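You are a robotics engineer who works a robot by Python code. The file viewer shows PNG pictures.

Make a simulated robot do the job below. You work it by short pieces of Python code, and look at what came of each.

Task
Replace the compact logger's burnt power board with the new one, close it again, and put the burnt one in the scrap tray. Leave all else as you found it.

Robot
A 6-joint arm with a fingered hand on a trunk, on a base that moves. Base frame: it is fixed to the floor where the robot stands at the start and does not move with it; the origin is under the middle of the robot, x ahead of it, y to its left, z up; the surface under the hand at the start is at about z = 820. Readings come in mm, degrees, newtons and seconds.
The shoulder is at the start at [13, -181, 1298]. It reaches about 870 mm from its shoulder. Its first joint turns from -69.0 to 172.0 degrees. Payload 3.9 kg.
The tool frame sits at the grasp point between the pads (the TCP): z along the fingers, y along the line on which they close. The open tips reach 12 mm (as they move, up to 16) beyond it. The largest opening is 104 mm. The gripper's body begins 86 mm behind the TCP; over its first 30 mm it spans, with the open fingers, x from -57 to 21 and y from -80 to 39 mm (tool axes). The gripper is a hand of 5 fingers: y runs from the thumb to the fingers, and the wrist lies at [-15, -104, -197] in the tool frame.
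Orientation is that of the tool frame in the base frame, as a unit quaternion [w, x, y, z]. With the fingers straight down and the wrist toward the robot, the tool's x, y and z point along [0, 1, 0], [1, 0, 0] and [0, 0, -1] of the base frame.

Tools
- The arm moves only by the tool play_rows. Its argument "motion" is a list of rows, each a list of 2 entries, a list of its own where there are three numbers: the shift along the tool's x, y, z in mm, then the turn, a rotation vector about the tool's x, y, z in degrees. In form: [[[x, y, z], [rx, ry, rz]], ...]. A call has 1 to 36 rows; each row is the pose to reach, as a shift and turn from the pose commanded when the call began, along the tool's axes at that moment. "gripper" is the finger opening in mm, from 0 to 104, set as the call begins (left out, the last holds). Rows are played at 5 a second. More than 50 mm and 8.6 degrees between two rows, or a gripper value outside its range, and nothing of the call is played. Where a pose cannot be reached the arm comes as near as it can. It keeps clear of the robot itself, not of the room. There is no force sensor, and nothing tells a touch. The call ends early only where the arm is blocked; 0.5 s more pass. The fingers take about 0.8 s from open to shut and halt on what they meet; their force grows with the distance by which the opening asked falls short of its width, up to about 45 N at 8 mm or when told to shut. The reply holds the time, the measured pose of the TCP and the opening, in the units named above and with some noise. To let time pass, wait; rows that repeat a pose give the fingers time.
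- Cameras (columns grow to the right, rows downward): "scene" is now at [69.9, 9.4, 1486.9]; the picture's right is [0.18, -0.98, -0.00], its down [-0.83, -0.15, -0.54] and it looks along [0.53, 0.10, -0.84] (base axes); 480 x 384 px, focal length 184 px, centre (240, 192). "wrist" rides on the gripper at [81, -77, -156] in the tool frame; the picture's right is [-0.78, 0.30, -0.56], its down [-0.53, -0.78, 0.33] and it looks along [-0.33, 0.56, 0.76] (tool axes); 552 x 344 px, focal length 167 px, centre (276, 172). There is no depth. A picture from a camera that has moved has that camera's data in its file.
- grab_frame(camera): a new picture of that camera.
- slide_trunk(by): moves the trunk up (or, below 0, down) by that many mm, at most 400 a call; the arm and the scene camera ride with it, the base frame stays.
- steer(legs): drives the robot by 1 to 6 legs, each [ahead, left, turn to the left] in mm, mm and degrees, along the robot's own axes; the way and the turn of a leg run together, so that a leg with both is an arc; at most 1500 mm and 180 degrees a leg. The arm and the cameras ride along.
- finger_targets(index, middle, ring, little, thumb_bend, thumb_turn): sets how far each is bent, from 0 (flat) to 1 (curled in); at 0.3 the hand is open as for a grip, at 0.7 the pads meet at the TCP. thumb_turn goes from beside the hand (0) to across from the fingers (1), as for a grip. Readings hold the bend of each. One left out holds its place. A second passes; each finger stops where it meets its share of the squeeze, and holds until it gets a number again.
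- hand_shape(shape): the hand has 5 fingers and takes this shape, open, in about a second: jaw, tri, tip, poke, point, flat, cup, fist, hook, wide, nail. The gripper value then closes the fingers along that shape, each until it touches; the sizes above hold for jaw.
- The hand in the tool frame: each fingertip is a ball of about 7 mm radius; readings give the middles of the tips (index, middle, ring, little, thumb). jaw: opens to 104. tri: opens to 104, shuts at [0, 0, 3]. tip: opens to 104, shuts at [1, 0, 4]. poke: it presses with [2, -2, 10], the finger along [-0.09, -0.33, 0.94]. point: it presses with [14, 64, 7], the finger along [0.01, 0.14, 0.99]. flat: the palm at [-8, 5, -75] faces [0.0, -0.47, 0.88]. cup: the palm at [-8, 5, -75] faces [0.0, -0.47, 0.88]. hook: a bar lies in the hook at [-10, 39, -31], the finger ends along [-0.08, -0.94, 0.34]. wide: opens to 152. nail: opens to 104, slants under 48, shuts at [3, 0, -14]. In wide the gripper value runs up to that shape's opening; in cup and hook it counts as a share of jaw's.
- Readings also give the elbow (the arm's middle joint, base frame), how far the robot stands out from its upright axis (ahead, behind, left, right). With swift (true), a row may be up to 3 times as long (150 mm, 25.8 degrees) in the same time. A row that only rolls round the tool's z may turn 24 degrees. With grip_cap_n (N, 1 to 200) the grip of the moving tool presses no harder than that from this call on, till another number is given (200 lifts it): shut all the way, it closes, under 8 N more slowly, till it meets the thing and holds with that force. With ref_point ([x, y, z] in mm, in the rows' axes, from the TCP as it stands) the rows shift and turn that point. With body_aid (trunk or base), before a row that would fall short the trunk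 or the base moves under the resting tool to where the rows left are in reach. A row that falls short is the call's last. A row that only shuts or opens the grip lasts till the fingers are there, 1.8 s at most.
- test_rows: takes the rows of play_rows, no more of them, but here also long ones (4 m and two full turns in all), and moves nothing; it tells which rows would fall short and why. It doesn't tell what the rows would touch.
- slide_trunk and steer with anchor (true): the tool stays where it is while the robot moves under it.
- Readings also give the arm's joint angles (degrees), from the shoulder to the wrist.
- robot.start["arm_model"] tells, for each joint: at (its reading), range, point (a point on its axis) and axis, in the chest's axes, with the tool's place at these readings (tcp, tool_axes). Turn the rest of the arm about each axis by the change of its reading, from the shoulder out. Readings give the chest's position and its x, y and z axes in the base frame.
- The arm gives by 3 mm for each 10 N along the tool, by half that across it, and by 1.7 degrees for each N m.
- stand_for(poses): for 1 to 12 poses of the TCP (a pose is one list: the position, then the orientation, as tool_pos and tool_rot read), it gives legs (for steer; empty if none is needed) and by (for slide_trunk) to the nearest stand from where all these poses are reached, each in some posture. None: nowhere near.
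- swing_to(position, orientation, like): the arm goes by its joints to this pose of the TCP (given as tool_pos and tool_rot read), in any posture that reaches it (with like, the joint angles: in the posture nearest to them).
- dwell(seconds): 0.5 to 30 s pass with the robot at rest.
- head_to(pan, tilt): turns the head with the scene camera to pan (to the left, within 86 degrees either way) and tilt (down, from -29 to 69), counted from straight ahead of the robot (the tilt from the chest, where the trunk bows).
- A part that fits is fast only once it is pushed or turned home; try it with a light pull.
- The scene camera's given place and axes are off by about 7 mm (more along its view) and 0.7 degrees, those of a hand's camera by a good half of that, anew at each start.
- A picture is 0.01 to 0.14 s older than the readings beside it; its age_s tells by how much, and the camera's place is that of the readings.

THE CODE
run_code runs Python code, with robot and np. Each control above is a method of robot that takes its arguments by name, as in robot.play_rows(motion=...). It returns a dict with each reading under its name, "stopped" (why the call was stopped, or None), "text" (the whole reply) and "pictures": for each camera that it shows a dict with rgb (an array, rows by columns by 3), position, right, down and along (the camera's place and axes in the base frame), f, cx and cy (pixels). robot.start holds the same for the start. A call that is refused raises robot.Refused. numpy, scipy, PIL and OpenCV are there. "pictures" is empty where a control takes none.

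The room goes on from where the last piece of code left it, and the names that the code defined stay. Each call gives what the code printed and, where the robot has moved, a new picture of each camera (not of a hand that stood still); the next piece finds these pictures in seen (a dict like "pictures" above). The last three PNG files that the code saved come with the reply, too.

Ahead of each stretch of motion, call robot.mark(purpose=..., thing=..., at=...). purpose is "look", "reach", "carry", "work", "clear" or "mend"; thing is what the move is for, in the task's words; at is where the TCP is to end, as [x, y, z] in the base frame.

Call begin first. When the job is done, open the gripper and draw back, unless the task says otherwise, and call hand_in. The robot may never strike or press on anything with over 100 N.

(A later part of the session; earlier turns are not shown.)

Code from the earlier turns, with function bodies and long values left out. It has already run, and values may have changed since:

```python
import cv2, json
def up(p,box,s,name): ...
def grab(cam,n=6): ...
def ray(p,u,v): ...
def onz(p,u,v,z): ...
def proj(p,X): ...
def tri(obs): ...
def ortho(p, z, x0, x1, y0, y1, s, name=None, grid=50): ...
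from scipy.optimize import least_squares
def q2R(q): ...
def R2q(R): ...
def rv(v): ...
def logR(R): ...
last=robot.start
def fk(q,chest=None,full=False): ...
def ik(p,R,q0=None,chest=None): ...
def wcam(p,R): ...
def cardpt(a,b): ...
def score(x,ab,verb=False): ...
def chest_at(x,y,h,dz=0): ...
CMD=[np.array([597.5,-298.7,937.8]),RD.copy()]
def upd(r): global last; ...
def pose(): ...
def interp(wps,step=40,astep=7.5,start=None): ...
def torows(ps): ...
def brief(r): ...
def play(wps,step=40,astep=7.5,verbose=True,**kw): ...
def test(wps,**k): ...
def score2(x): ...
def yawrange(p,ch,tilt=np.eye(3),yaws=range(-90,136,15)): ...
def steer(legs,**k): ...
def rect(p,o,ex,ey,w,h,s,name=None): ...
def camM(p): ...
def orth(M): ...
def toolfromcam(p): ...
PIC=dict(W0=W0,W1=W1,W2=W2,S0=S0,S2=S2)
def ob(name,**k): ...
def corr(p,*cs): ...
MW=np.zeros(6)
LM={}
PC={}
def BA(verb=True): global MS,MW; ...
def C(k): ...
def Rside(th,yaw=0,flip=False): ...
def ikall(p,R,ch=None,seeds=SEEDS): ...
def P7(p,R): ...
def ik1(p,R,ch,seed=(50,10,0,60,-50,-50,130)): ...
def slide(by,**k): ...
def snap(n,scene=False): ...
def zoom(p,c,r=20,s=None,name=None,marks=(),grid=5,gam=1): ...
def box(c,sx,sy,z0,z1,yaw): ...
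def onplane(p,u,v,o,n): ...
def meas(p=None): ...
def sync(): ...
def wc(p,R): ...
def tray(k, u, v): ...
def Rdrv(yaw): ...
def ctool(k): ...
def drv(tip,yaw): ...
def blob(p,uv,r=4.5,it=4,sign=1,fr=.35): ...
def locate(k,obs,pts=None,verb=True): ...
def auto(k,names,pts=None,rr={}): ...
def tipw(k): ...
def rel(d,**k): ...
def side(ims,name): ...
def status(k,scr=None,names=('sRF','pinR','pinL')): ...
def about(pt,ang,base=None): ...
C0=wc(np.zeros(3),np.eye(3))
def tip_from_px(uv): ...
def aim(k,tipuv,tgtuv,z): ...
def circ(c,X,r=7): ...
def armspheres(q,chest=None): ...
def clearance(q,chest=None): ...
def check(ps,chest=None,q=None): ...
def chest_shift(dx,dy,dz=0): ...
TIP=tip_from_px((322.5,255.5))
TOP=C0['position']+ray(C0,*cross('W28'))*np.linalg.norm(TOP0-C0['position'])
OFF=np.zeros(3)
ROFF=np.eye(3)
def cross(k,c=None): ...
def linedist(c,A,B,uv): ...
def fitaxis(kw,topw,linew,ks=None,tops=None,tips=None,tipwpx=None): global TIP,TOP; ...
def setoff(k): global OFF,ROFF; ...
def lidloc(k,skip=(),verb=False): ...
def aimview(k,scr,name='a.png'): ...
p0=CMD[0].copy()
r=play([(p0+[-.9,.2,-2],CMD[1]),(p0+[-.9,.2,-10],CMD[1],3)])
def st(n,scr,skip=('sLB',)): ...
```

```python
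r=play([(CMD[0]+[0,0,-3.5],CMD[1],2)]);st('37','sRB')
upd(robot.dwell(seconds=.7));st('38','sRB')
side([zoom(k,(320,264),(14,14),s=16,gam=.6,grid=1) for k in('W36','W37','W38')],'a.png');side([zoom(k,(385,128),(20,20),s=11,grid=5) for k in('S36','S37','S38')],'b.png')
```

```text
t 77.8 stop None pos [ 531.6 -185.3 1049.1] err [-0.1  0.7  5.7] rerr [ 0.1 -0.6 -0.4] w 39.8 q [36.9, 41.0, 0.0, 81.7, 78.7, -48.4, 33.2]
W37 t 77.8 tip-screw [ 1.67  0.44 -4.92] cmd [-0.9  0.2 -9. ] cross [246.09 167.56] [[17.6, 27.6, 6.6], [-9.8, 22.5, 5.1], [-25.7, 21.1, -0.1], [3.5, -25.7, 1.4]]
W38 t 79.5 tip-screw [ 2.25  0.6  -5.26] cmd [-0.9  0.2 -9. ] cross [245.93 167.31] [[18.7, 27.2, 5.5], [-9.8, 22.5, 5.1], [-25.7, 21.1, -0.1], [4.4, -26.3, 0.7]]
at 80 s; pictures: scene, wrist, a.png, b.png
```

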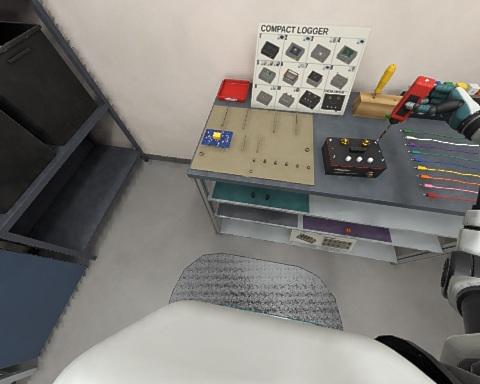

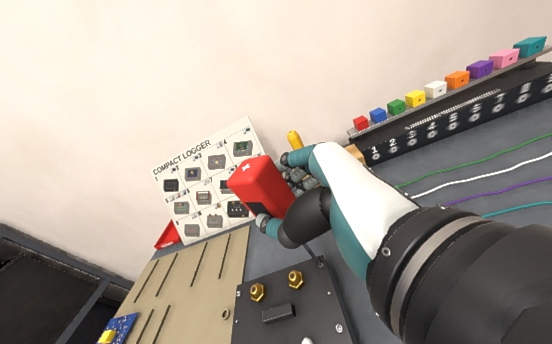

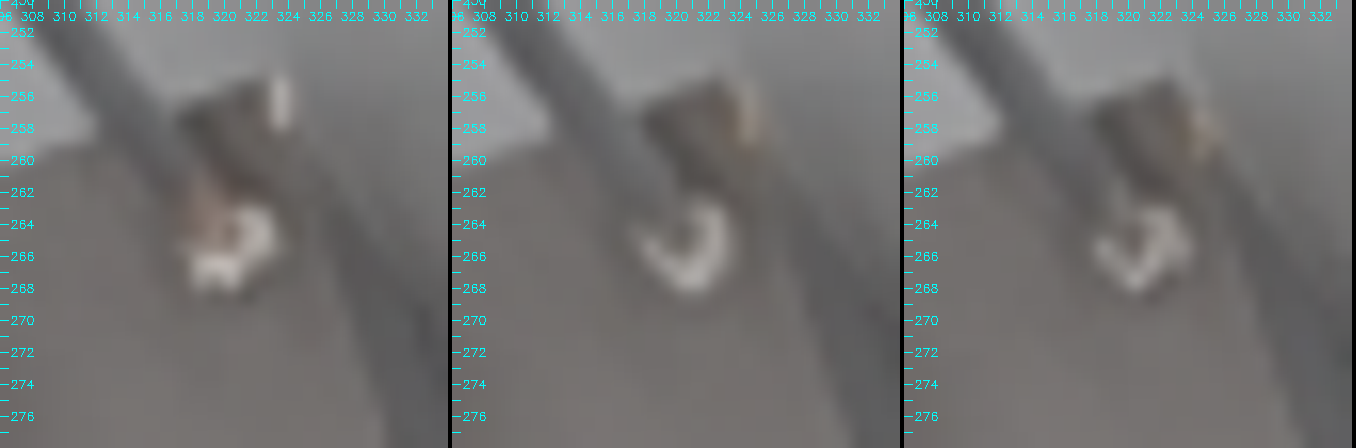

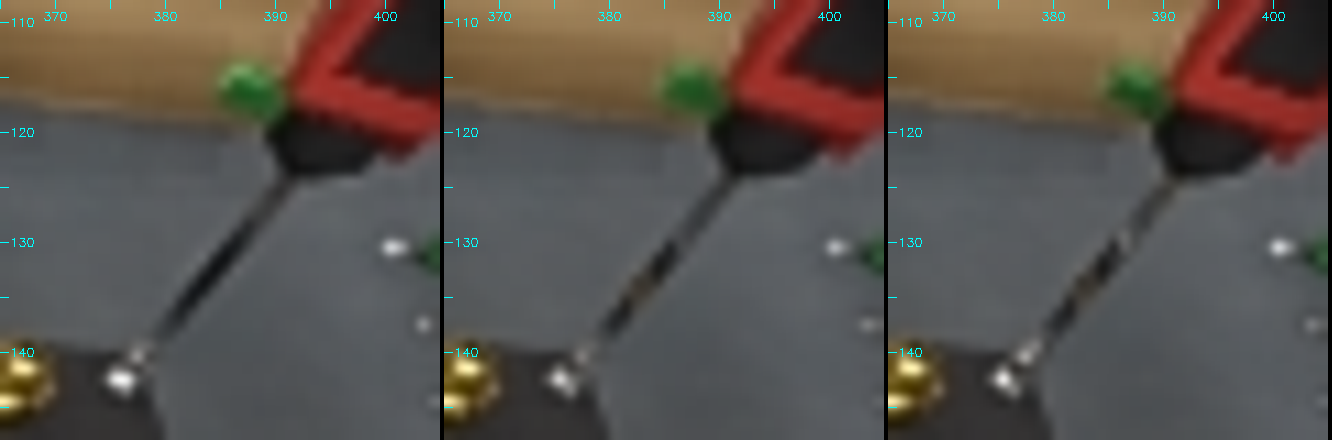

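```python
r=play([(CMD[0]+[0,0,2.5],CMD[1])]*4,gripper=0);st('39','sRB')
upd(robot.dwell(seconds=.7));st('40','sRB')
side([zoom(k,(320,264),(14,14),s=16,gam=.6,grid=1) for k in('W38','W39','W40')],'a.png');side([zoom(k,(403,110),(35,42),s=6,grid=5) for k in('S38','S39','S40')],'b.png')
```

```text
t 80.6 stop None pos [ 531.8 -184.7 1050.1] err [0.1 1.3 4.2] rerr [ 0.1 -0.7 -0.3] w 21.8 q [37.0, 41.1, 0.0, 81.8, 78.9, -48.4, 33.1]
W39 t 80.6 tip-screw [ 2.78  0.98 -2.78] cmd [-0.9  0.2 -6.5] cross [248.16 169.1 ] [[9.3, 26.2, 6.8], [-13.2, 21.8, 3.9], [-28.2, 19.8, -1.1], [2.7, -26.8, 2.8]]
W40 t 82.3 tip-screw [ 1.64  1.15 -1.16] cmd [-0.9  0.2 -6.5] cross [247.68 168.74] [[9.8, 26.1, 5.5], [-11.6, 22.5, 4.9], [-28.2, 20.5, -0.3], [2.7, -26.8, 2.8]]
at 83 s; pictures: scene, wrist, a.png, b.png
```

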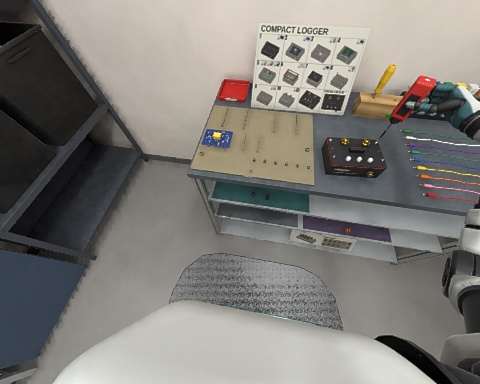

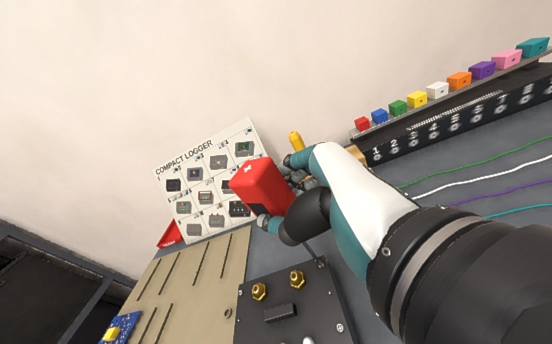

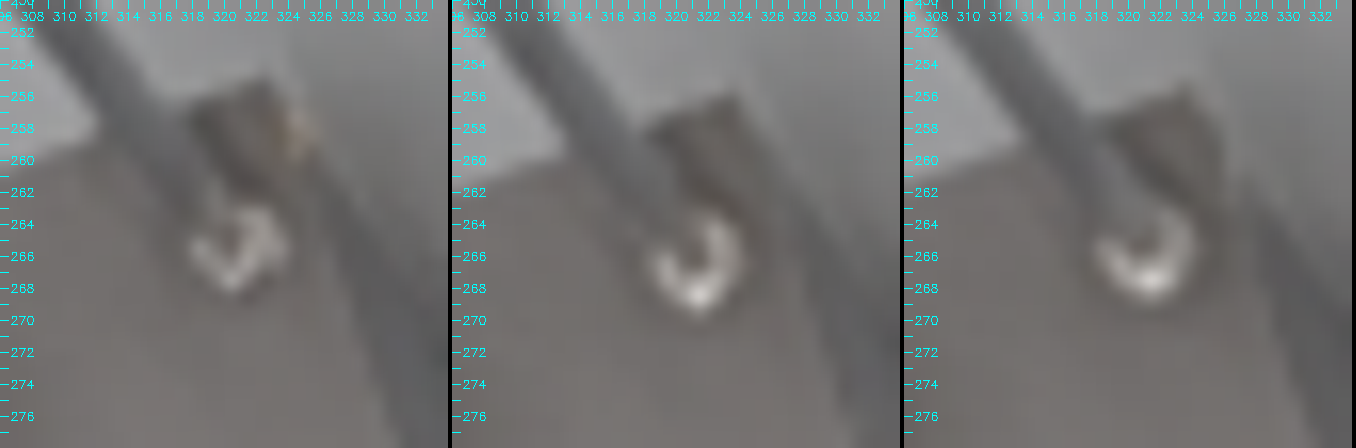

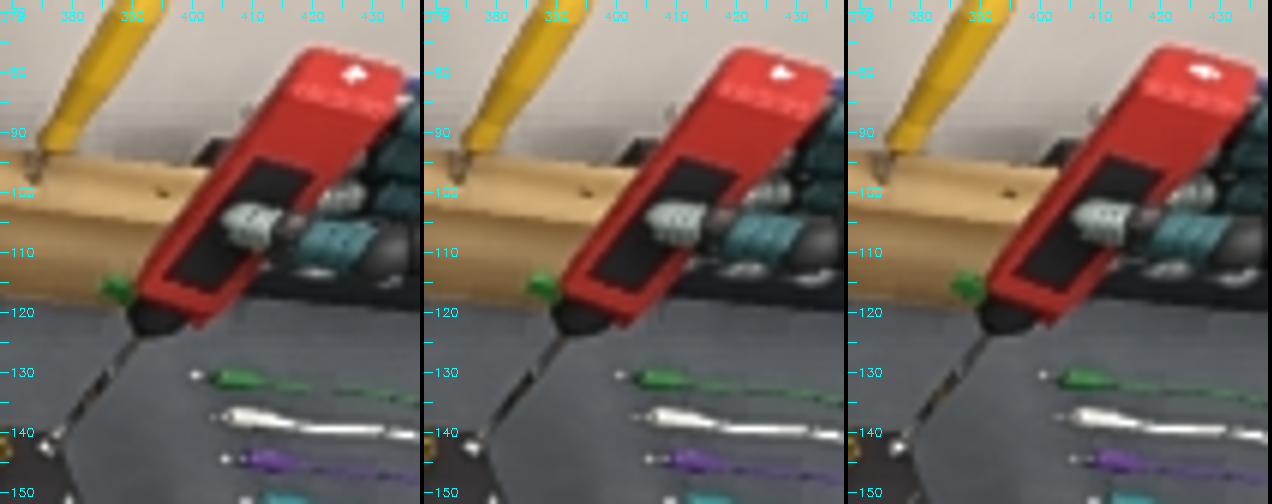

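```python
r=upd(robot.dwell(seconds=2));brief(r);st('41','sRB')
def shift(ka,kb,box):
    x0,y0,x1,y1=box;A=PIC[ka]['rgb'].astype(np.float32);B=PIC[kb]['rgb'].astype(np.float32)
    A=cv2.GaussianBlur(A,(0,0),.7);B=cv2.GaussianBlur(B,(0,0),.7)
    X,Y=np.meshgrid(np.arange(x0,x1,dtype=np.float32),np.arange(y0,y1,dtype=np.float32));a=A[y0:y1,x0:x1]
    from scipy.ndimage import map_coordinates
    f=lambda x:(np.stack([map_coordinates(B[...,c],[Y+x[1],X+x[0]],order=1) for c in range(3)],-1)*(1+x[2])-a).ravel()
    return least_squares(f,[.01,.01,0],diff_step=None,x_scale=[1,1,.1],jac='3-point').x[:2]
for k in('S34','S35','S36','S37','S38','S39','S40','S41'):
    print(k,'nose',shift('S36',k,(384,108,402,126)),'logger',shift('S36',k,(338,136,372,166)))
s=C('S33');print(proj(s,LM['sRB']+[0,0,101])-proj(s,LM['sRB']+[0,0,100]),proj(s,LM['sRB']+[1,0,100])-proj(s,LM['sRB']+[0,0,100]),proj(s,LM['sRB']+[0,1,100])-proj(s,LM['sRB']+[0,0,100]))
side([zoom(k,(320,264),(14,14),s=16,gam=.6,grid=1) for k in('W39','W40','W41')],'a.png');side([zoom(k,(381,137),(14,14),s=16,grid=1) for k in('S36','S40','S41')],'b.png')
```

```text
t 88.9 stop None pos [ 530.4 -184.1 1053.4] err [-1.3  1.9  7.5] rerr [ 0.2 -0.5 -0.1] w 21.1 q [37.4, 41.2, 0.0, 81.7, 79.0, -48.9, 33.4]
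W41 t 88.9 tip-screw [0.82 0.9  1.44] cmd [-0.9  0.2 -6.5] cross [247.9  168.59] [[11.2, 25.7, 5.6], [-11.6, 22.5, 4.9], [-27.4, 21.1, 0.0], [0.9, -25.5, 2.4]]
S34 nose [ 1.87 -1.83] logger [-0.07 -0.  ]
S35 nose [-0.01 -0.03] logger [-0.01  0.02]
S36 nose [ 0. -0.] logger [ 0. -0.]
S37 nose [-0.27 -0.24] logger [0.02 0.01]
S38 nose [-0.38 -0.18] logger [ 0.02 -0.01]
S39 nose [-0.27 -0.23] logger [0.04 0.01]
S40 nose [-0.02 -0.5 ] logger [-0.01  0.  ]
S41 nose [ 0.58 -0.99] logger [-0.01  0.  ]
[ 0.23 -0.27] [-0.08 -0.21] [-0.34 -0.03]
at 90 s; pictures: scene, wrist, a.png, b.png
```

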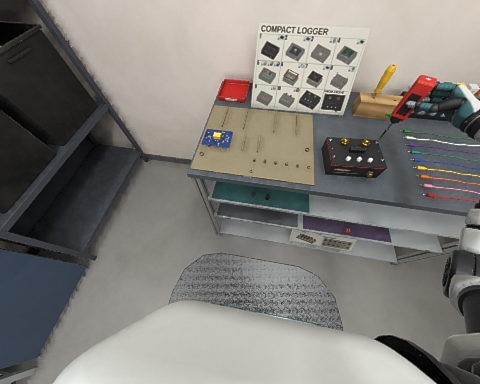

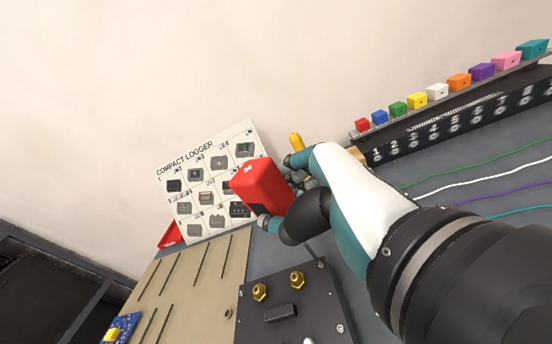

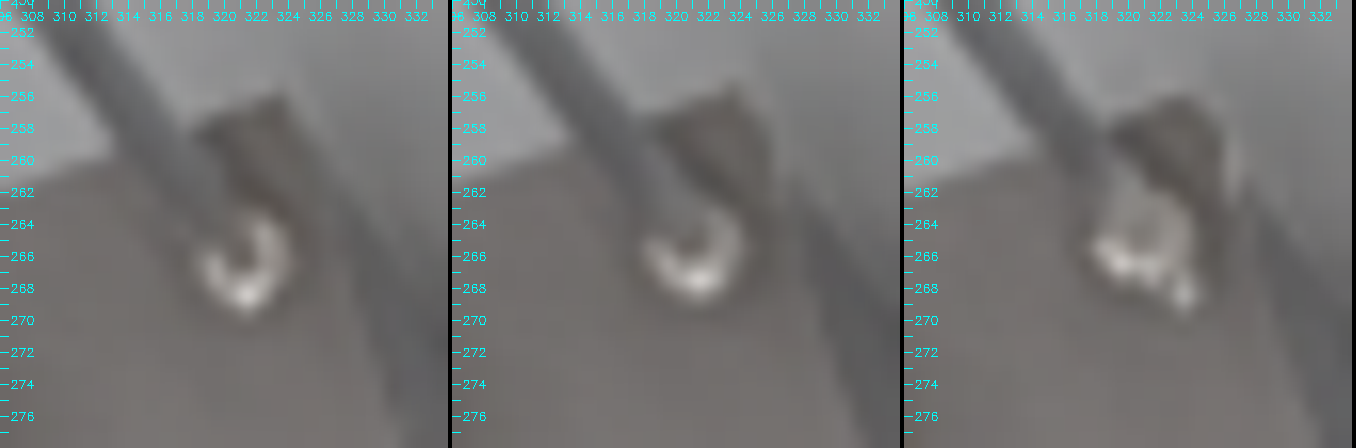

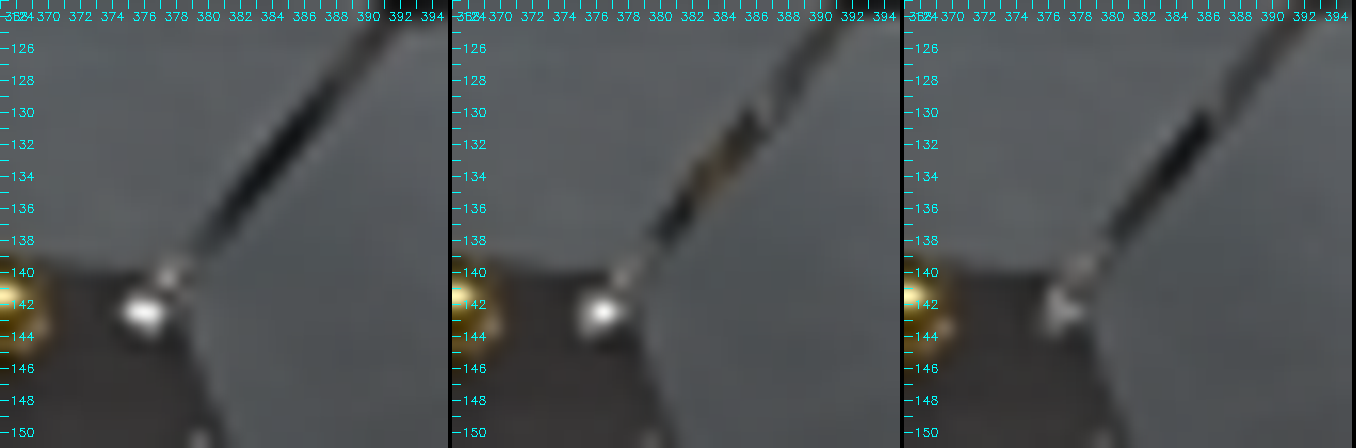

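```python
def rise(k,ref='S36',box=(384,108,402,126)):
    d=shift(ref,k,box);return d,-d[1]/.27
r=play([(CMD[0]+[0,0,3],CMD[1])]*3);st('42','sRB')
r=upd(robot.dwell(seconds=1.5));st('43','sRB')
print(rise('S42'),rise('S43'))
side([zoom(k,(320,264),(14,14),s=16,gam=.6,grid=1) for k in('W41','W42','W43')],'a.png');side([zoom(k,(381,137),(14,14),s=16,grid=1) for k in('S41','S42','S43')],'b.png')
```

```text
t 94.1 stop None pos [ 529.9 -183.6 1053.9] err [-1.8  2.4  5. ] rerr [ 0.1 -0.4 -0.3] w 21.2 q [37.2, 41.3, 0.0, 82.2, 78.6, -49.1, 34.1]
W42 t 94.1 tip-screw [-0.07  1.79  1.2 ] cmd [-0.9  0.2 -3.5] cross [248.13 169.39] [[11.2, 25.7, 5.6], [-13.0, 23.0, 5.3], [-27.4, 21.1, 0.0], [0.9, -25.5, 2.4]]
W43 t 96.6 tip-screw [-0.25  1.79  1.61] cmd [-0.9  0.2 -3.5] cross [248.08 169.38] [[11.2, 25.7, 5.6], [-13.0, 23.0, 5.3], [-29.3, 21.1, 0.4], [0.9, -25.5, 2.4]]
(array([ 0.51, -0.95]), np.float64(3.5048437515379325)) (array([ 0.48, -0.93]), np.float64(3.4547159818286777))
at 97 s; pictures: scene, wrist, a.png, b.png
```

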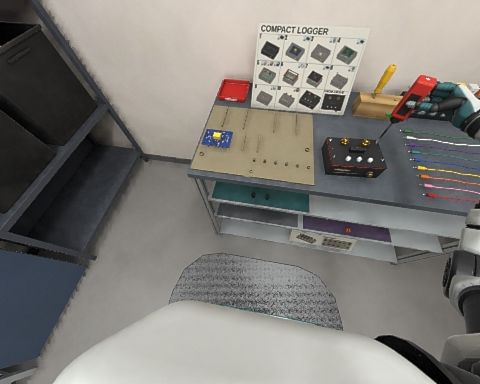

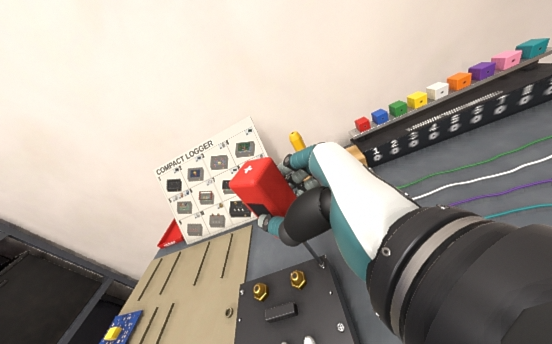

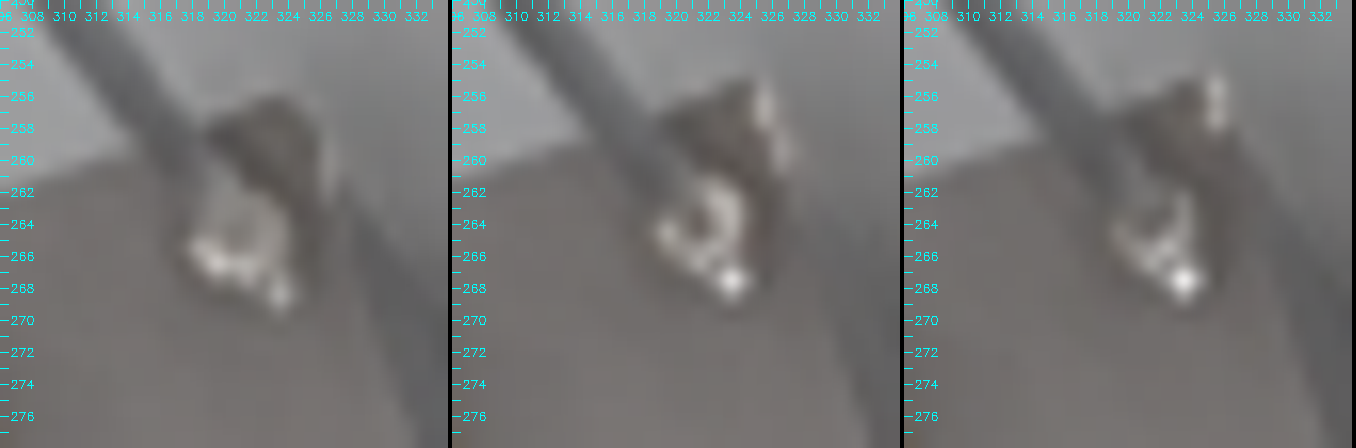

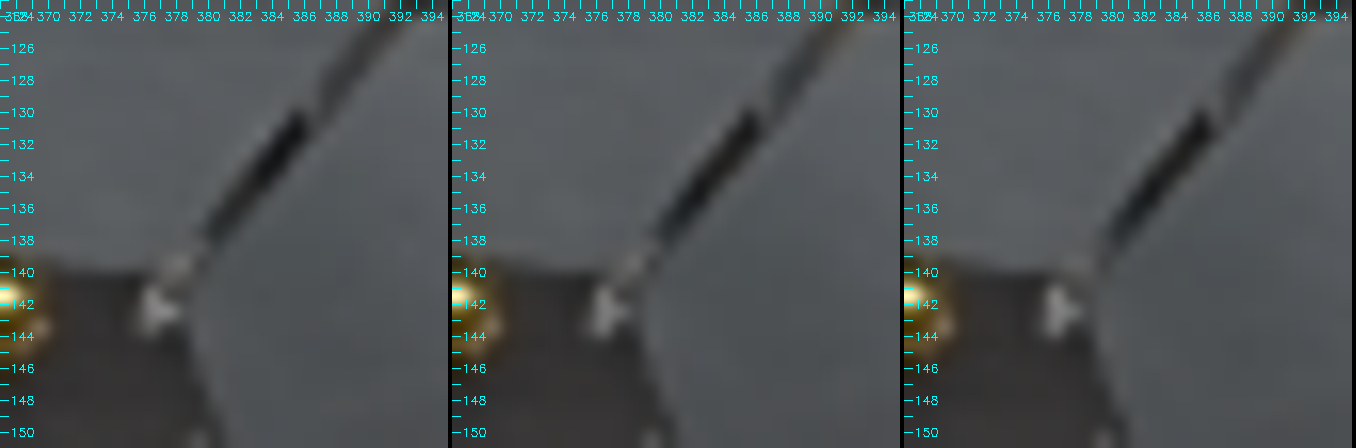

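```python
robot.mark(purpose='carry',thing='rear right lid screw',at=[float(a) for a in CMD[0]+[0,0,32]])
r=play([(CMD[0]+[0,0,12],CMD[1],4),(CMD[0]+[0,0,32],CMD[1],10)]);st('44','sRB')
zoom('W44',(322,266),(18,15),name='a.png',gam=.6,grid=1);zoom('S44',(381,135),(16,13),name='b.png',grid=1);
```

```text
t 98.8 stop None pos [ 529.5 -184.6 1080. ] err [-2.2  1.4 -0.9] rerr [-0.   0.1 -0.2] w 20.5 q [39.2, 42.1, 0.0, 84.1, 76.5, -51.5, 38.0]
W44 t 98.8 tip-screw [-0.91  1.26 27.36] cmd [-0.9  0.2 28.5] cross [249.11 173.36] [[10.6, 25.4, 6.0], [-12.9, 23.8, 4.6], [-29.2, 23.1, 2.0], [-2.8, -25.4, 2.1]]
a.png origin 304 251 scale 33
b.png origin 365 122 scale 38
at 99 s; pictures: scene, wrist, a.png, b.png
```

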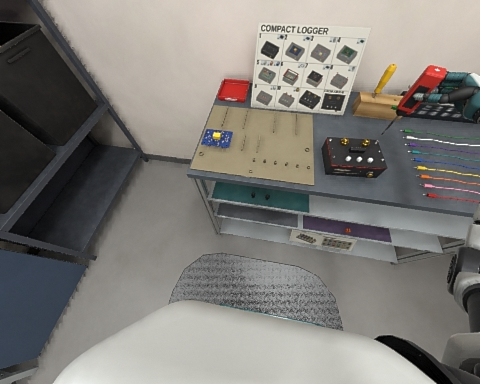

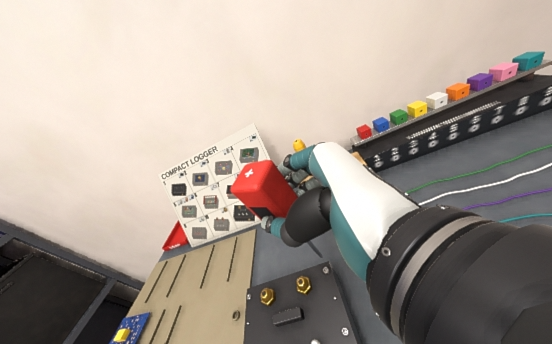

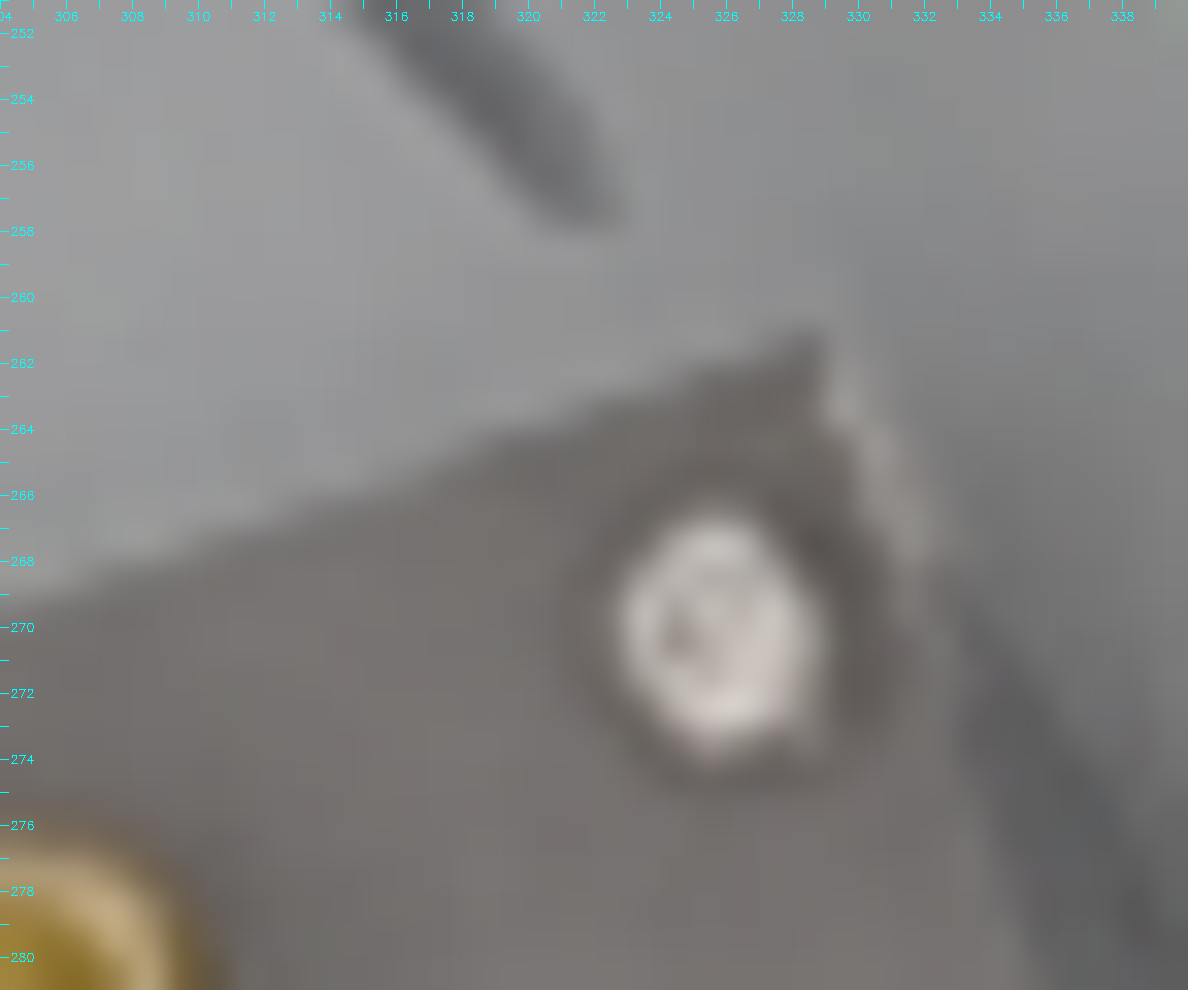

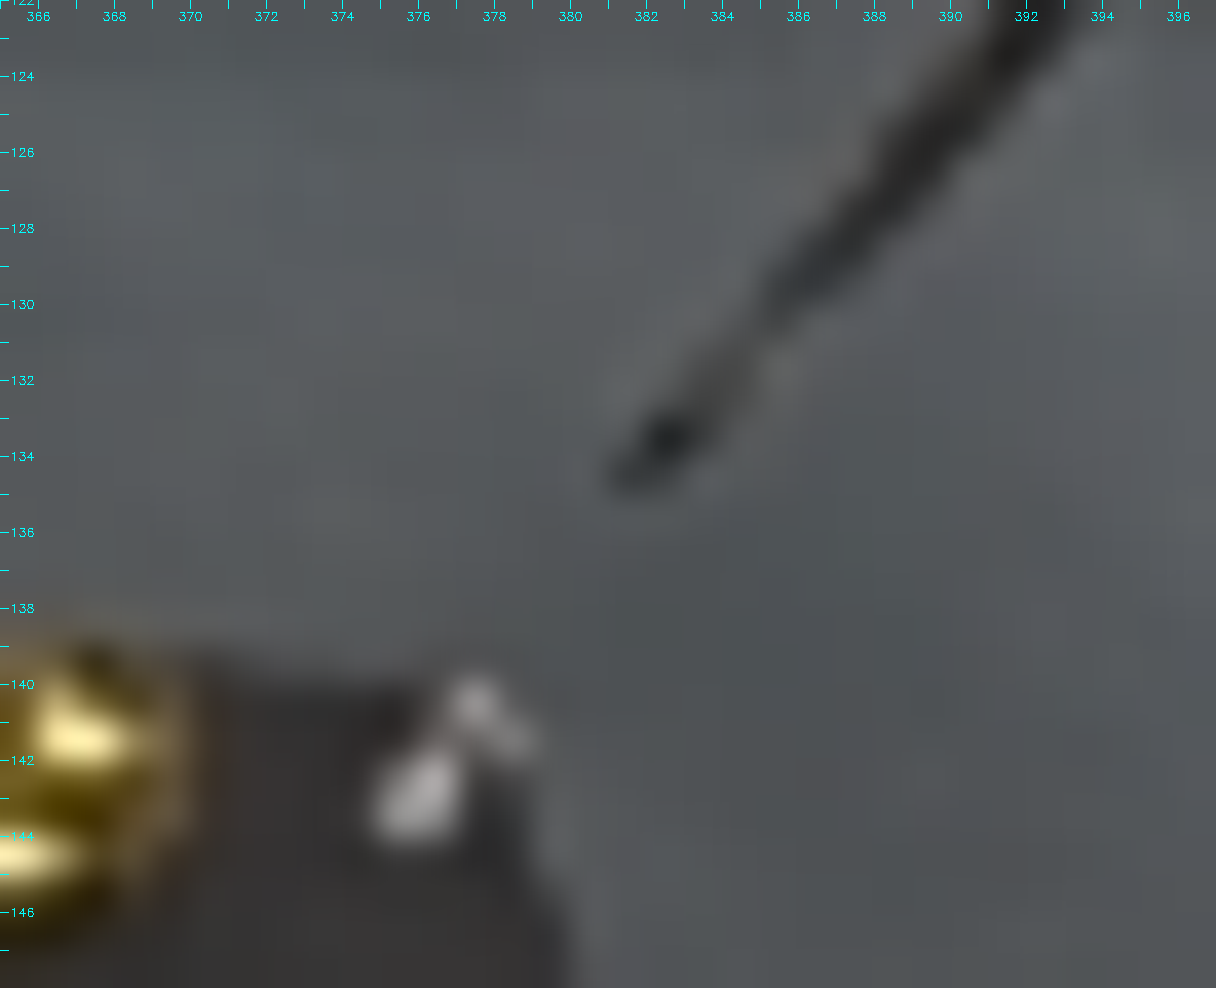

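```python
from scipy.ndimage import map_coordinates,gaussian_filter
def emap(k,n):
    im=PIC[k]['rgb'];e=np.abs(im.astype(float)-cv2.medianBlur(im,n)).mean(2);return np.minimum(e,22)
def findline(k,a,b,n,rng,hw):
    E=emap(k,n);d=(b-a)/np.linalg.norm(b-a);nn=np.array([-d[1],d[0]]);t=np.linspace(0,1,25);best=(-1e9,)
    offs=np.arange(-rng,rng+.01,.15);O1,DO=np.meshgrid(offs,np.arange(-rng/2.5,rng/2.5+.01,.15));O2=O1+DO
    base=a+(b-a)*t[:,None];o=O1[...,None]*(1-t)+O2[...,None]*t
    def S(w): P=base+(o+w)[...,None]*nn;return map_coordinates(E,[P[...,1]-.5,P[...,0]-.5],order=1).mean(-1)
    sc=(S(-hw*.6)+S(0)+S(hw*.6))/3-.35*(S(-hw*1.8)+S(hw*1.8))
    i=np.unravel_index(sc.argmax(),sc.shape);return np.array([a+O1[i]*nn,b+O2[i]*nn]),sc.max()
def scross(k,u):
    im=PIC[k]['rgb'].astype(float);x0,y0=int(u[0]-7),int(u[1]-6);w=im[y0:y0+12,x0:x0+14];X,Y=np.meshgrid(np.arange(x0,x0+14)+.5,np.arange(y0,y0+12)+.5)
    red=((w[...,0]>1.6*w[...,1])&(w[...,0]>120)).astype(np.uint8);pts=cv2.findNonZero(red);m=np.zeros_like(red);cv2.fillConvexPoly(m,cv2.convexHull(pts),1)
    ww=np.clip(w[...,1]-130,0,None)*cv2.erode(m,np.ones((2,2),np.uint8))*(np.hypot(X-u[0],Y-u[1])<5)
    return np.array([(X*ww).sum(),(Y*ww).sum()])/ww.sum() if ww.sum()>20 else None
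SPC=PC['S30'].copy()
def measure_drv(n,tipw_px=None,tips_px=None,show=True,t0=.05,t1=.27,ts1=.33):
    global TIP,TOP
    kw,ks='W'+n,'S'+n;PC[ks]=SPC;p,R=ctool(kw);cs=C(ks);cw=cross(kw);T0,P0=TOP.copy(),TIP.copy()
    A=lambda t:TIP+(TOP-TIP)*t
    for it in range(2):
        lw,s1=findline(kw,proj(C0,A(t1)),proj(C0,A(t0)),15,9 if it==0 else 2.5,1.8)
        ls,s2=findline(ks,proj(cs,p+R@A(ts1)),proj(cs,p+R@A(.05)),7,5 if it==0 else 1.5,.9)
        tops=scross(ks,proj(cs,p+R@TOP))
        def f(x):
            top,tip=x[:3],x[3:];r=[(np.linalg.norm(top-tip)-220.2)/.4,*((proj(C0,top)-cw)/.3),*(linedist(C0,top,tip,lw)/.25),*(linedist(cs,p+R@top,p+R@tip,ls)/.25),*((top-T0)/4),*((tip-P0)/15)]
            if tops is not None: r+=[*((proj(cs,p+R@top)-tops)/.5)]
            if tipw_px is not None: r+=[*((proj(C0,tip)-tipw_px)/.4)]
            if tips_px is not None: r+=[*((proj(cs,p+R@tip)-tips_px)/.4)]
            return r
        r=least_squares(f,np.r_[TOP,TIP]);TOP,TIP=r.x[:3],r.x[3:]
    print('TOP',TOP,'TIP',TIP,'px',proj(C0,TIP),'sc',round(s1,1),round(s2,1),'res',np.round(r.fun[[0,1,2,3,4,5,6,*range(13,len(r.fun))]],1))
    if show:
        side([zoom(kw,proj(C0,TIP)-[3,3],(17,17),s=20,gam=.6,grid=1,marks=[np.array([proj(C0,A(.3)),proj(C0,TIP)])]),zoom(ks,proj(cs,p+R@A(.12)),(14,14),s=24,grid=1,marks=[np.array([proj(cs,p+R@A(.3)),proj(cs,p+R@TIP)])])],'a.png')
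measure_drv('44')
print(tri([(C('W44'),325.6,270.1),(C('S44'),377.5,141)]),LM['sRB'])
```

```text
TOP [ 47.46   2.22 -18.91] TIP [-156.15  -13.82   63.38] px [322.23 258.02] sc 16.3 13.0 res [-0.  -0.4 -0.2  1.5 -1.3  0.   0.  -0.   1.1]
(array([ 529.36, -186.22,  891.31]), [array([-0.3, -0.3]), array([0.1, 0.2])]) [ 529.57 -186.15  885.21]
at 99 s; pictures: a.png
```

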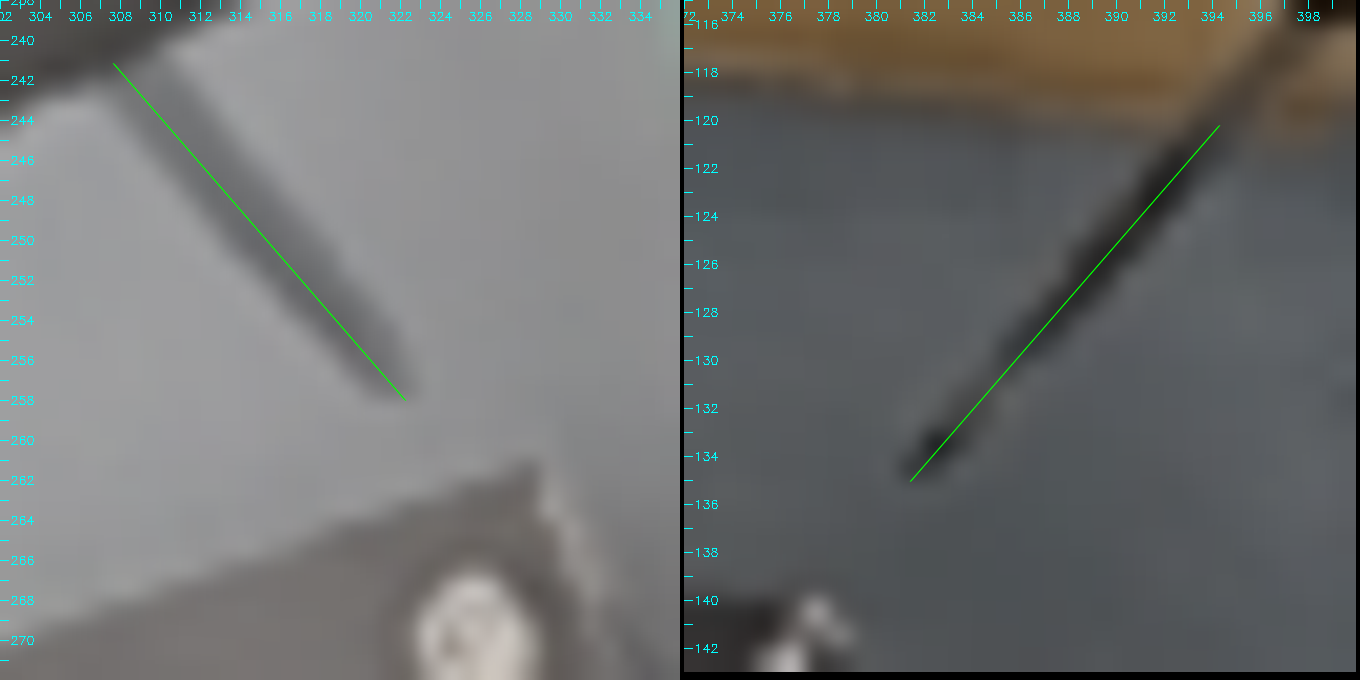

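```python
DONE=['sRB']
def hover(scr,n,yaw=65,h=6,via=()):
    tgt=drv(LM[scr]+[0,0,h],yaw);wps=list(via)+[(*drv(LM[scr]+[0,0,h+12],yaw),30),(*tgt,8)]
    robot.mark(purpose='reach',thing='lid screw',at=[float(a) for a in tgt[0]])
    r=play(wps,astep=6);print(r['fingertips'])
    snap(n,True);lidloc('W'+n,skip=DONE+[scr,'sLB','sLF'],verb=True);measure_drv(n);print('tip-screw',tipw('W'+n)-LM[scr],'cross',cross('W'+n))
setoff('W44')
hover('sRF','45')
```

```text
OFF [-0.93  0.41 -1.79] [-0.13  0.02 -0.02]
t 100.4 stop None pos [ 451.3 -192.5 1061.7] err [-1.1  1.  -0.5] rerr [-0.2  0.1  0. ] w 20.6 q [17.5, 61.4, 0.0, 100.3, 89.3, -37.0, 48.1]
[[10.6, 25.4, 6.0], [-12.9, 23.8, 4.6], [-29.2, 23.1, 2.0], [-44.0, 12.1, -13.3], [-1.2, -25.0, 1.5]]
Traceback (most recent call last):
  File "code55", line 16, in lidloc
    locate(k,o,verb=verb)
    ~~~~~~^^^^^^^^^^^^^^^
  File "code31", line 14, in locate
    r=least_squares(f,np.zeros(6),loss='soft_l1',f_scale=2);PC[k]=r.x
  File "code31", line 13, in <lambda>
    f=lambda c:np.r_[c/[1.2,1.2,1.2,.12,.12,.12],((proj(corr(PIC[k],MW if w else MS,c),X)-U)/.25).ravel()]
                                                   ~~~~^^^^^^^^^^^^^^^^^^^^^^^^^^^^^^^^^^
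  File "code2", line 16, in proj
    X=np.asarray(X,float)-p['position']; z=X@p['along']
      ~~~~~~~~~~~~~~~~~~~^~~~~~~~~~~~~~
ValueError: operands could not be broadcast together with shapes (0,) (3,)
at 100 s; pictures: scene, wrist
```

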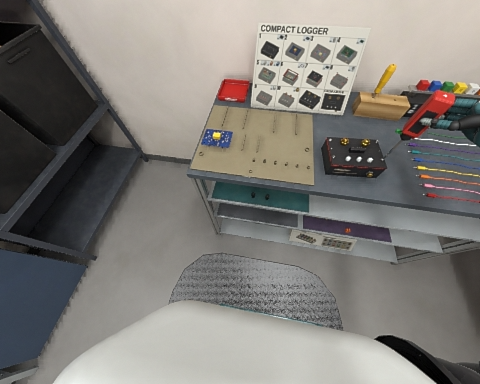

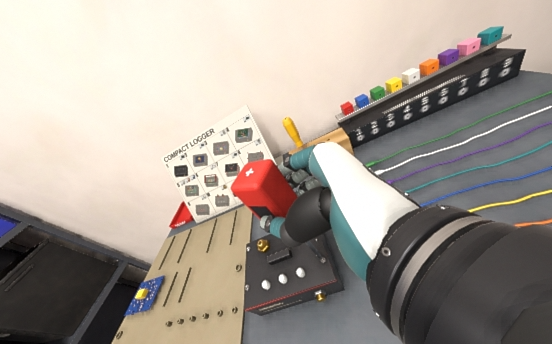

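```python
c=corr(PIC['W45'],MW)
zoom('W45',(290,272),(52,38),name='b.png',gam=.7,marks=[proj(c,LM[n]) for n in('sRF','sLF','sLB','pinL','pinR','gL')]);
PC['W45']=np.zeros(6);measure_drv('45',t1=.18)
```

```text
b.png origin 238 234 scale 13
TOP [ 47.25   4.08 -17.86] TIP [-155.78  -17.14   64.7 ] px [321.22 259.93] sc 6.8 10.5 res [-0.   0.1 -0.1 -2.   1.8 -0.   0.   0.1  0. ]
at 100 s; pictures: b.png, a.png
```

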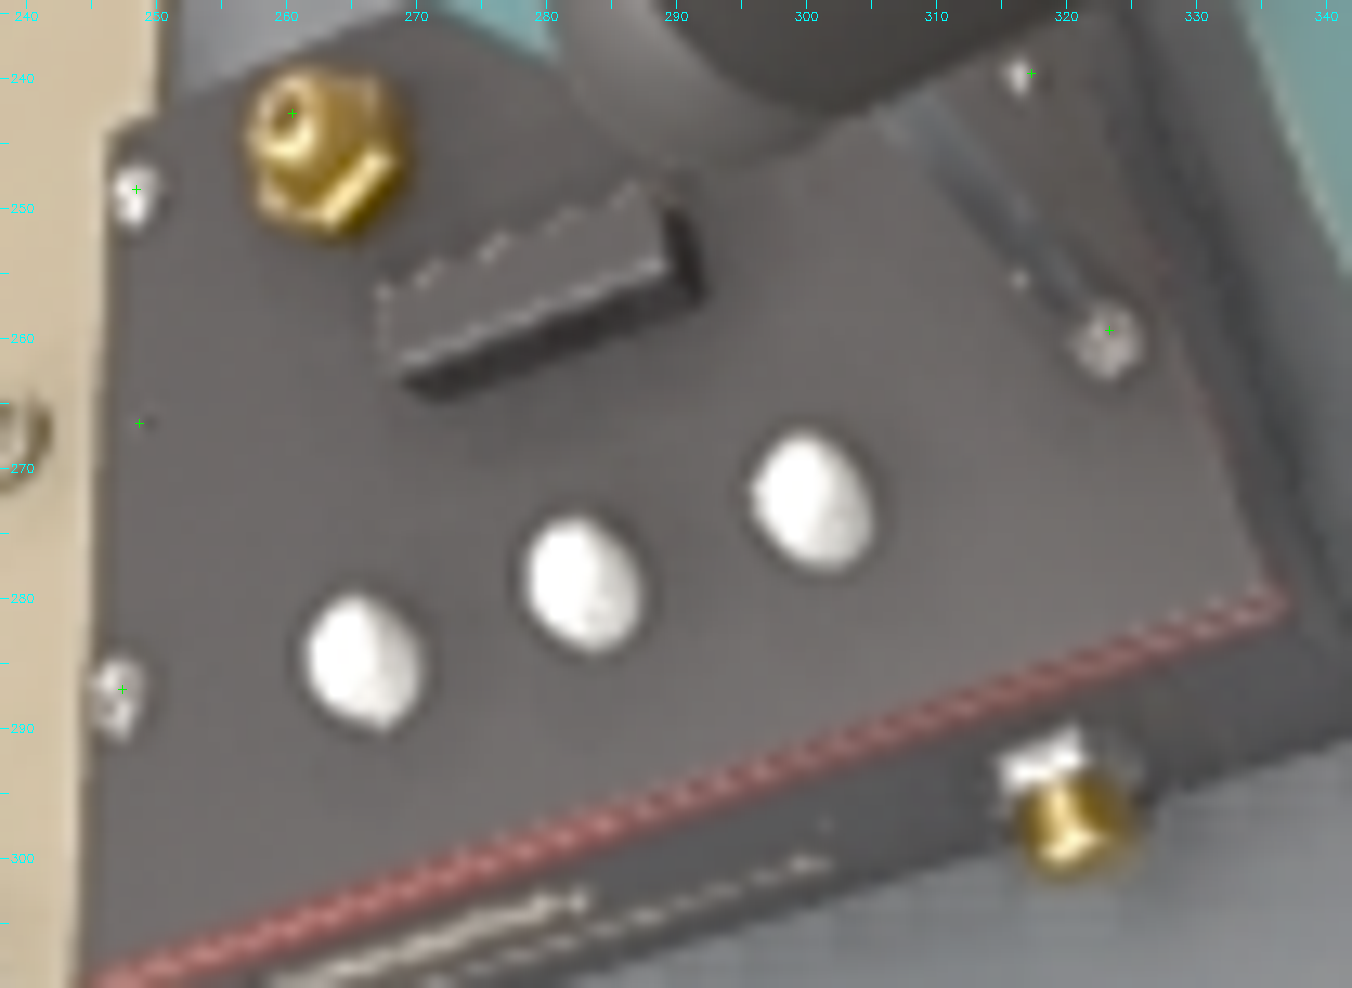

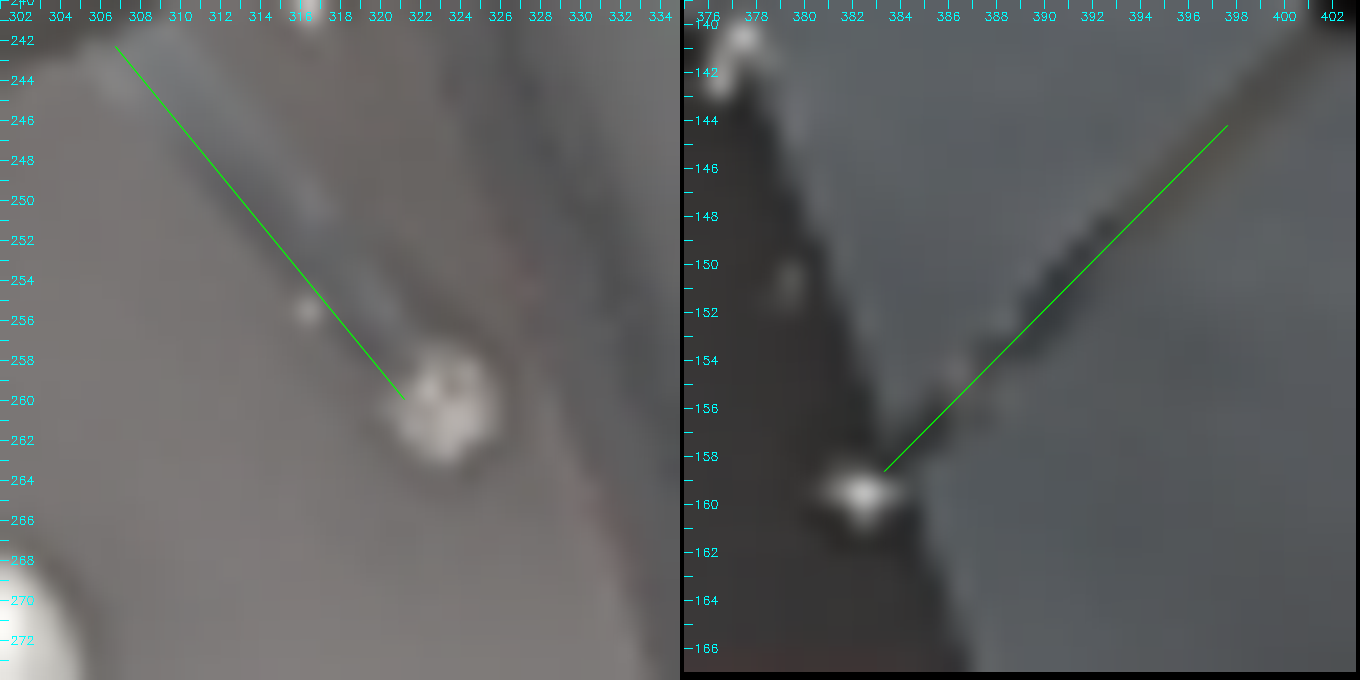

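```python
locate('W45',dict(sRF=(323.1,260.1),sLF=(247.1,287.6),sLB=(248.3,248.9),pinR=(316.4,239.7),gL=(259.9,243.2)))
fitaxis('W45',cross('W45'),[(308.6,243.2),(312.8,248.2),(318,254.5)],'S45',scross('S45',proj(C('S45'),ctool('W45')[0]+ctool('W45')[1]@TOP)),(383.5,158.2))
e=tipw('W45')-LM['sRF'];print(e)
def drive(scr,e,n,depth=8,hold=10):
    robot.mark(purpose='work',thing='lid screw',at=[float(a) for a in CMD[0]-e-[0,0,depth]])
    q=CMD[0]-e;R=CMD[1].copy()
    r=play([(q+[0,0,2.5],R),(q+[0,0,-depth],R,3.5)]+[(q+[0,0,-depth],R)]*hold)
    snap(n,True);print(r['fingertips'],cross('W'+n));return q
qRF=drive('sRF',e,'46',hold=5)
side([zoom('W46',proj(C0,TIP),(14,14),s=24,gam=.6,grid=1),zoom('S46',(385,156),(14,14),s=24,grid=1)],'a.png')
```

```text
W45 corr [ 0.7  -0.61  0.13  0.03  0.04  0.03] {'sRF': [-0.2, -0.3], 'sLF': [-0.1, -0.1], 'sLB': [-0.2, 0.1], 'pinR': [0.5, 0.4], 'gL': [0.2, -0.1]}
TOP [ 47.06   4.46 -17.13] TIP [-156.31  -14.66   65.33] px [321.36 258.5 ] [ 0.1  0.1  0.  -0.  -0.1  0.1 -0.   0.   0.1 -0.   0.2  0.1 -0.1 -0.2  0.2 -0.1]
[0.01 0.59 6.48]
t 102.3 stop None pos [ 450.3 -193.5 1049.2] err [-2.1  0.6  1.5] rerr [-0.1 -0.2 -0.1] w 20.2 q [16.4, 60.6, 0.0, 99.5, 90.3, -35.8, 45.7]
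[[9.7, 25.5, 6.2], [-12.6, 22.9, 4.9], [-29.7, 21.8, 0.8], [-41.4, 13.0, -11.7], [3.0, -25.1, 3.7]] [248.87 169.06]
at 103 s; pictures: scene, wrist, a.png
```

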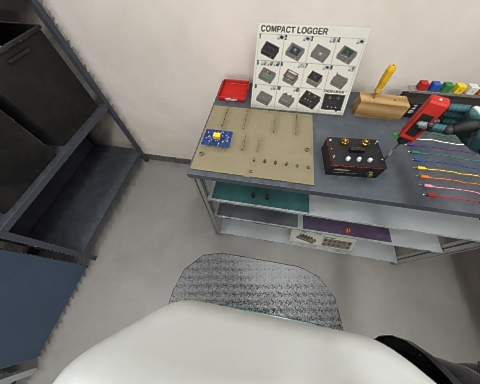

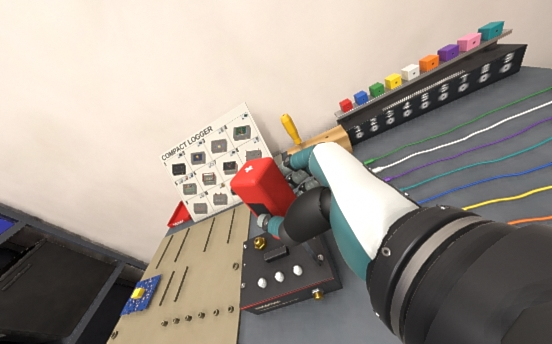

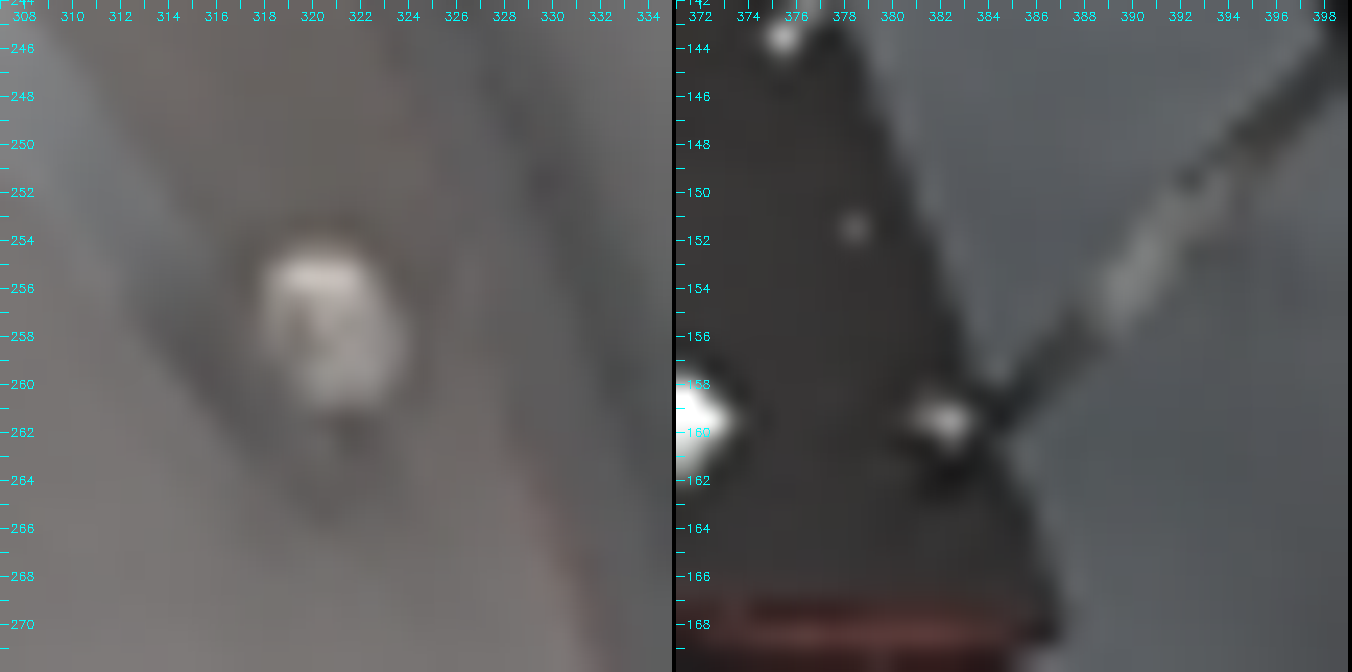

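```python
robot.mark(purpose='mend',thing='front right lid screw',at=[float(a) for a in qRF+[0,0,8]])
r=play([(qRF+[0,0,9],CMD[1],6),(qRF+[0,0,9],CMD[1])]);print(r['fingertips'])
snap('47',True);print(cross('W45'),cross('W47'),shift('S45','S47',(338,136,372,166)),shift('S45','S47',(320,134,345,170)))
def chroma(k,c,r=16,s=20):
    im=PIC[k]['rgb'].astype(float);g=(im[...,2]-im[...,0])/(im.mean(2)+10);x0,y0=int(c[0]-r),int(c[1]-r);w=g[y0:y0+2*r,x0:x0+2*r];lo,hi=np.percentile(w,[2,99])
    q=dict(PIC[k]);q['rgb']=np.repeat(np.clip((g-lo)/(hi-lo)*255,0,255).astype(np.uint8)[...,None],3,2);return zoom(q,c,(r,r),s=s,grid=1)
def stretch(k,c,r=16,s=20,marks=()):
    im=PIC[k]['rgb'].astype(float);x0,y0=int(c[0]-r),int(c[1]-r);w=im[y0:y0+2*r,x0:x0+2*r];m=np.median(w,(0,1))
    q=dict(PIC[k]);q['rgb']=np.clip(128+110*np.tanh((im-m)/22),0,255).astype(np.uint8);return zoom(q,c,(r,r),s=s,grid=1,marks=marks)
side([stretch('W45',(318,255)),stretch('W47',(318,255))],'a.png');side([chroma('W45',(318,255)),chroma('W47',(318,255))],'b.png')
```

```text
t 104.2 stop None pos [ 450.6 -192.5 1064.1] err [-1.8  1.6 -0.6] rerr [-0.1 -0.1  0.1] w 20.3 q [17.2, 61.8, 0.0, 100.5, 89.7, -36.6, 48.2]
[[9.7, 25.5, 6.2], [-12.6, 22.9, 4.9], [-29.7, 21.8, 0.8], [-41.9, 11.8, -12.0], [3.0, -25.1, 3.7]]
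[249.39 172.36] [249.34 169.6 ] [ 0.01 -0.01] [-0.02 -0.01]
at 104 s; pictures: scene, wrist, a.png, b.png
```

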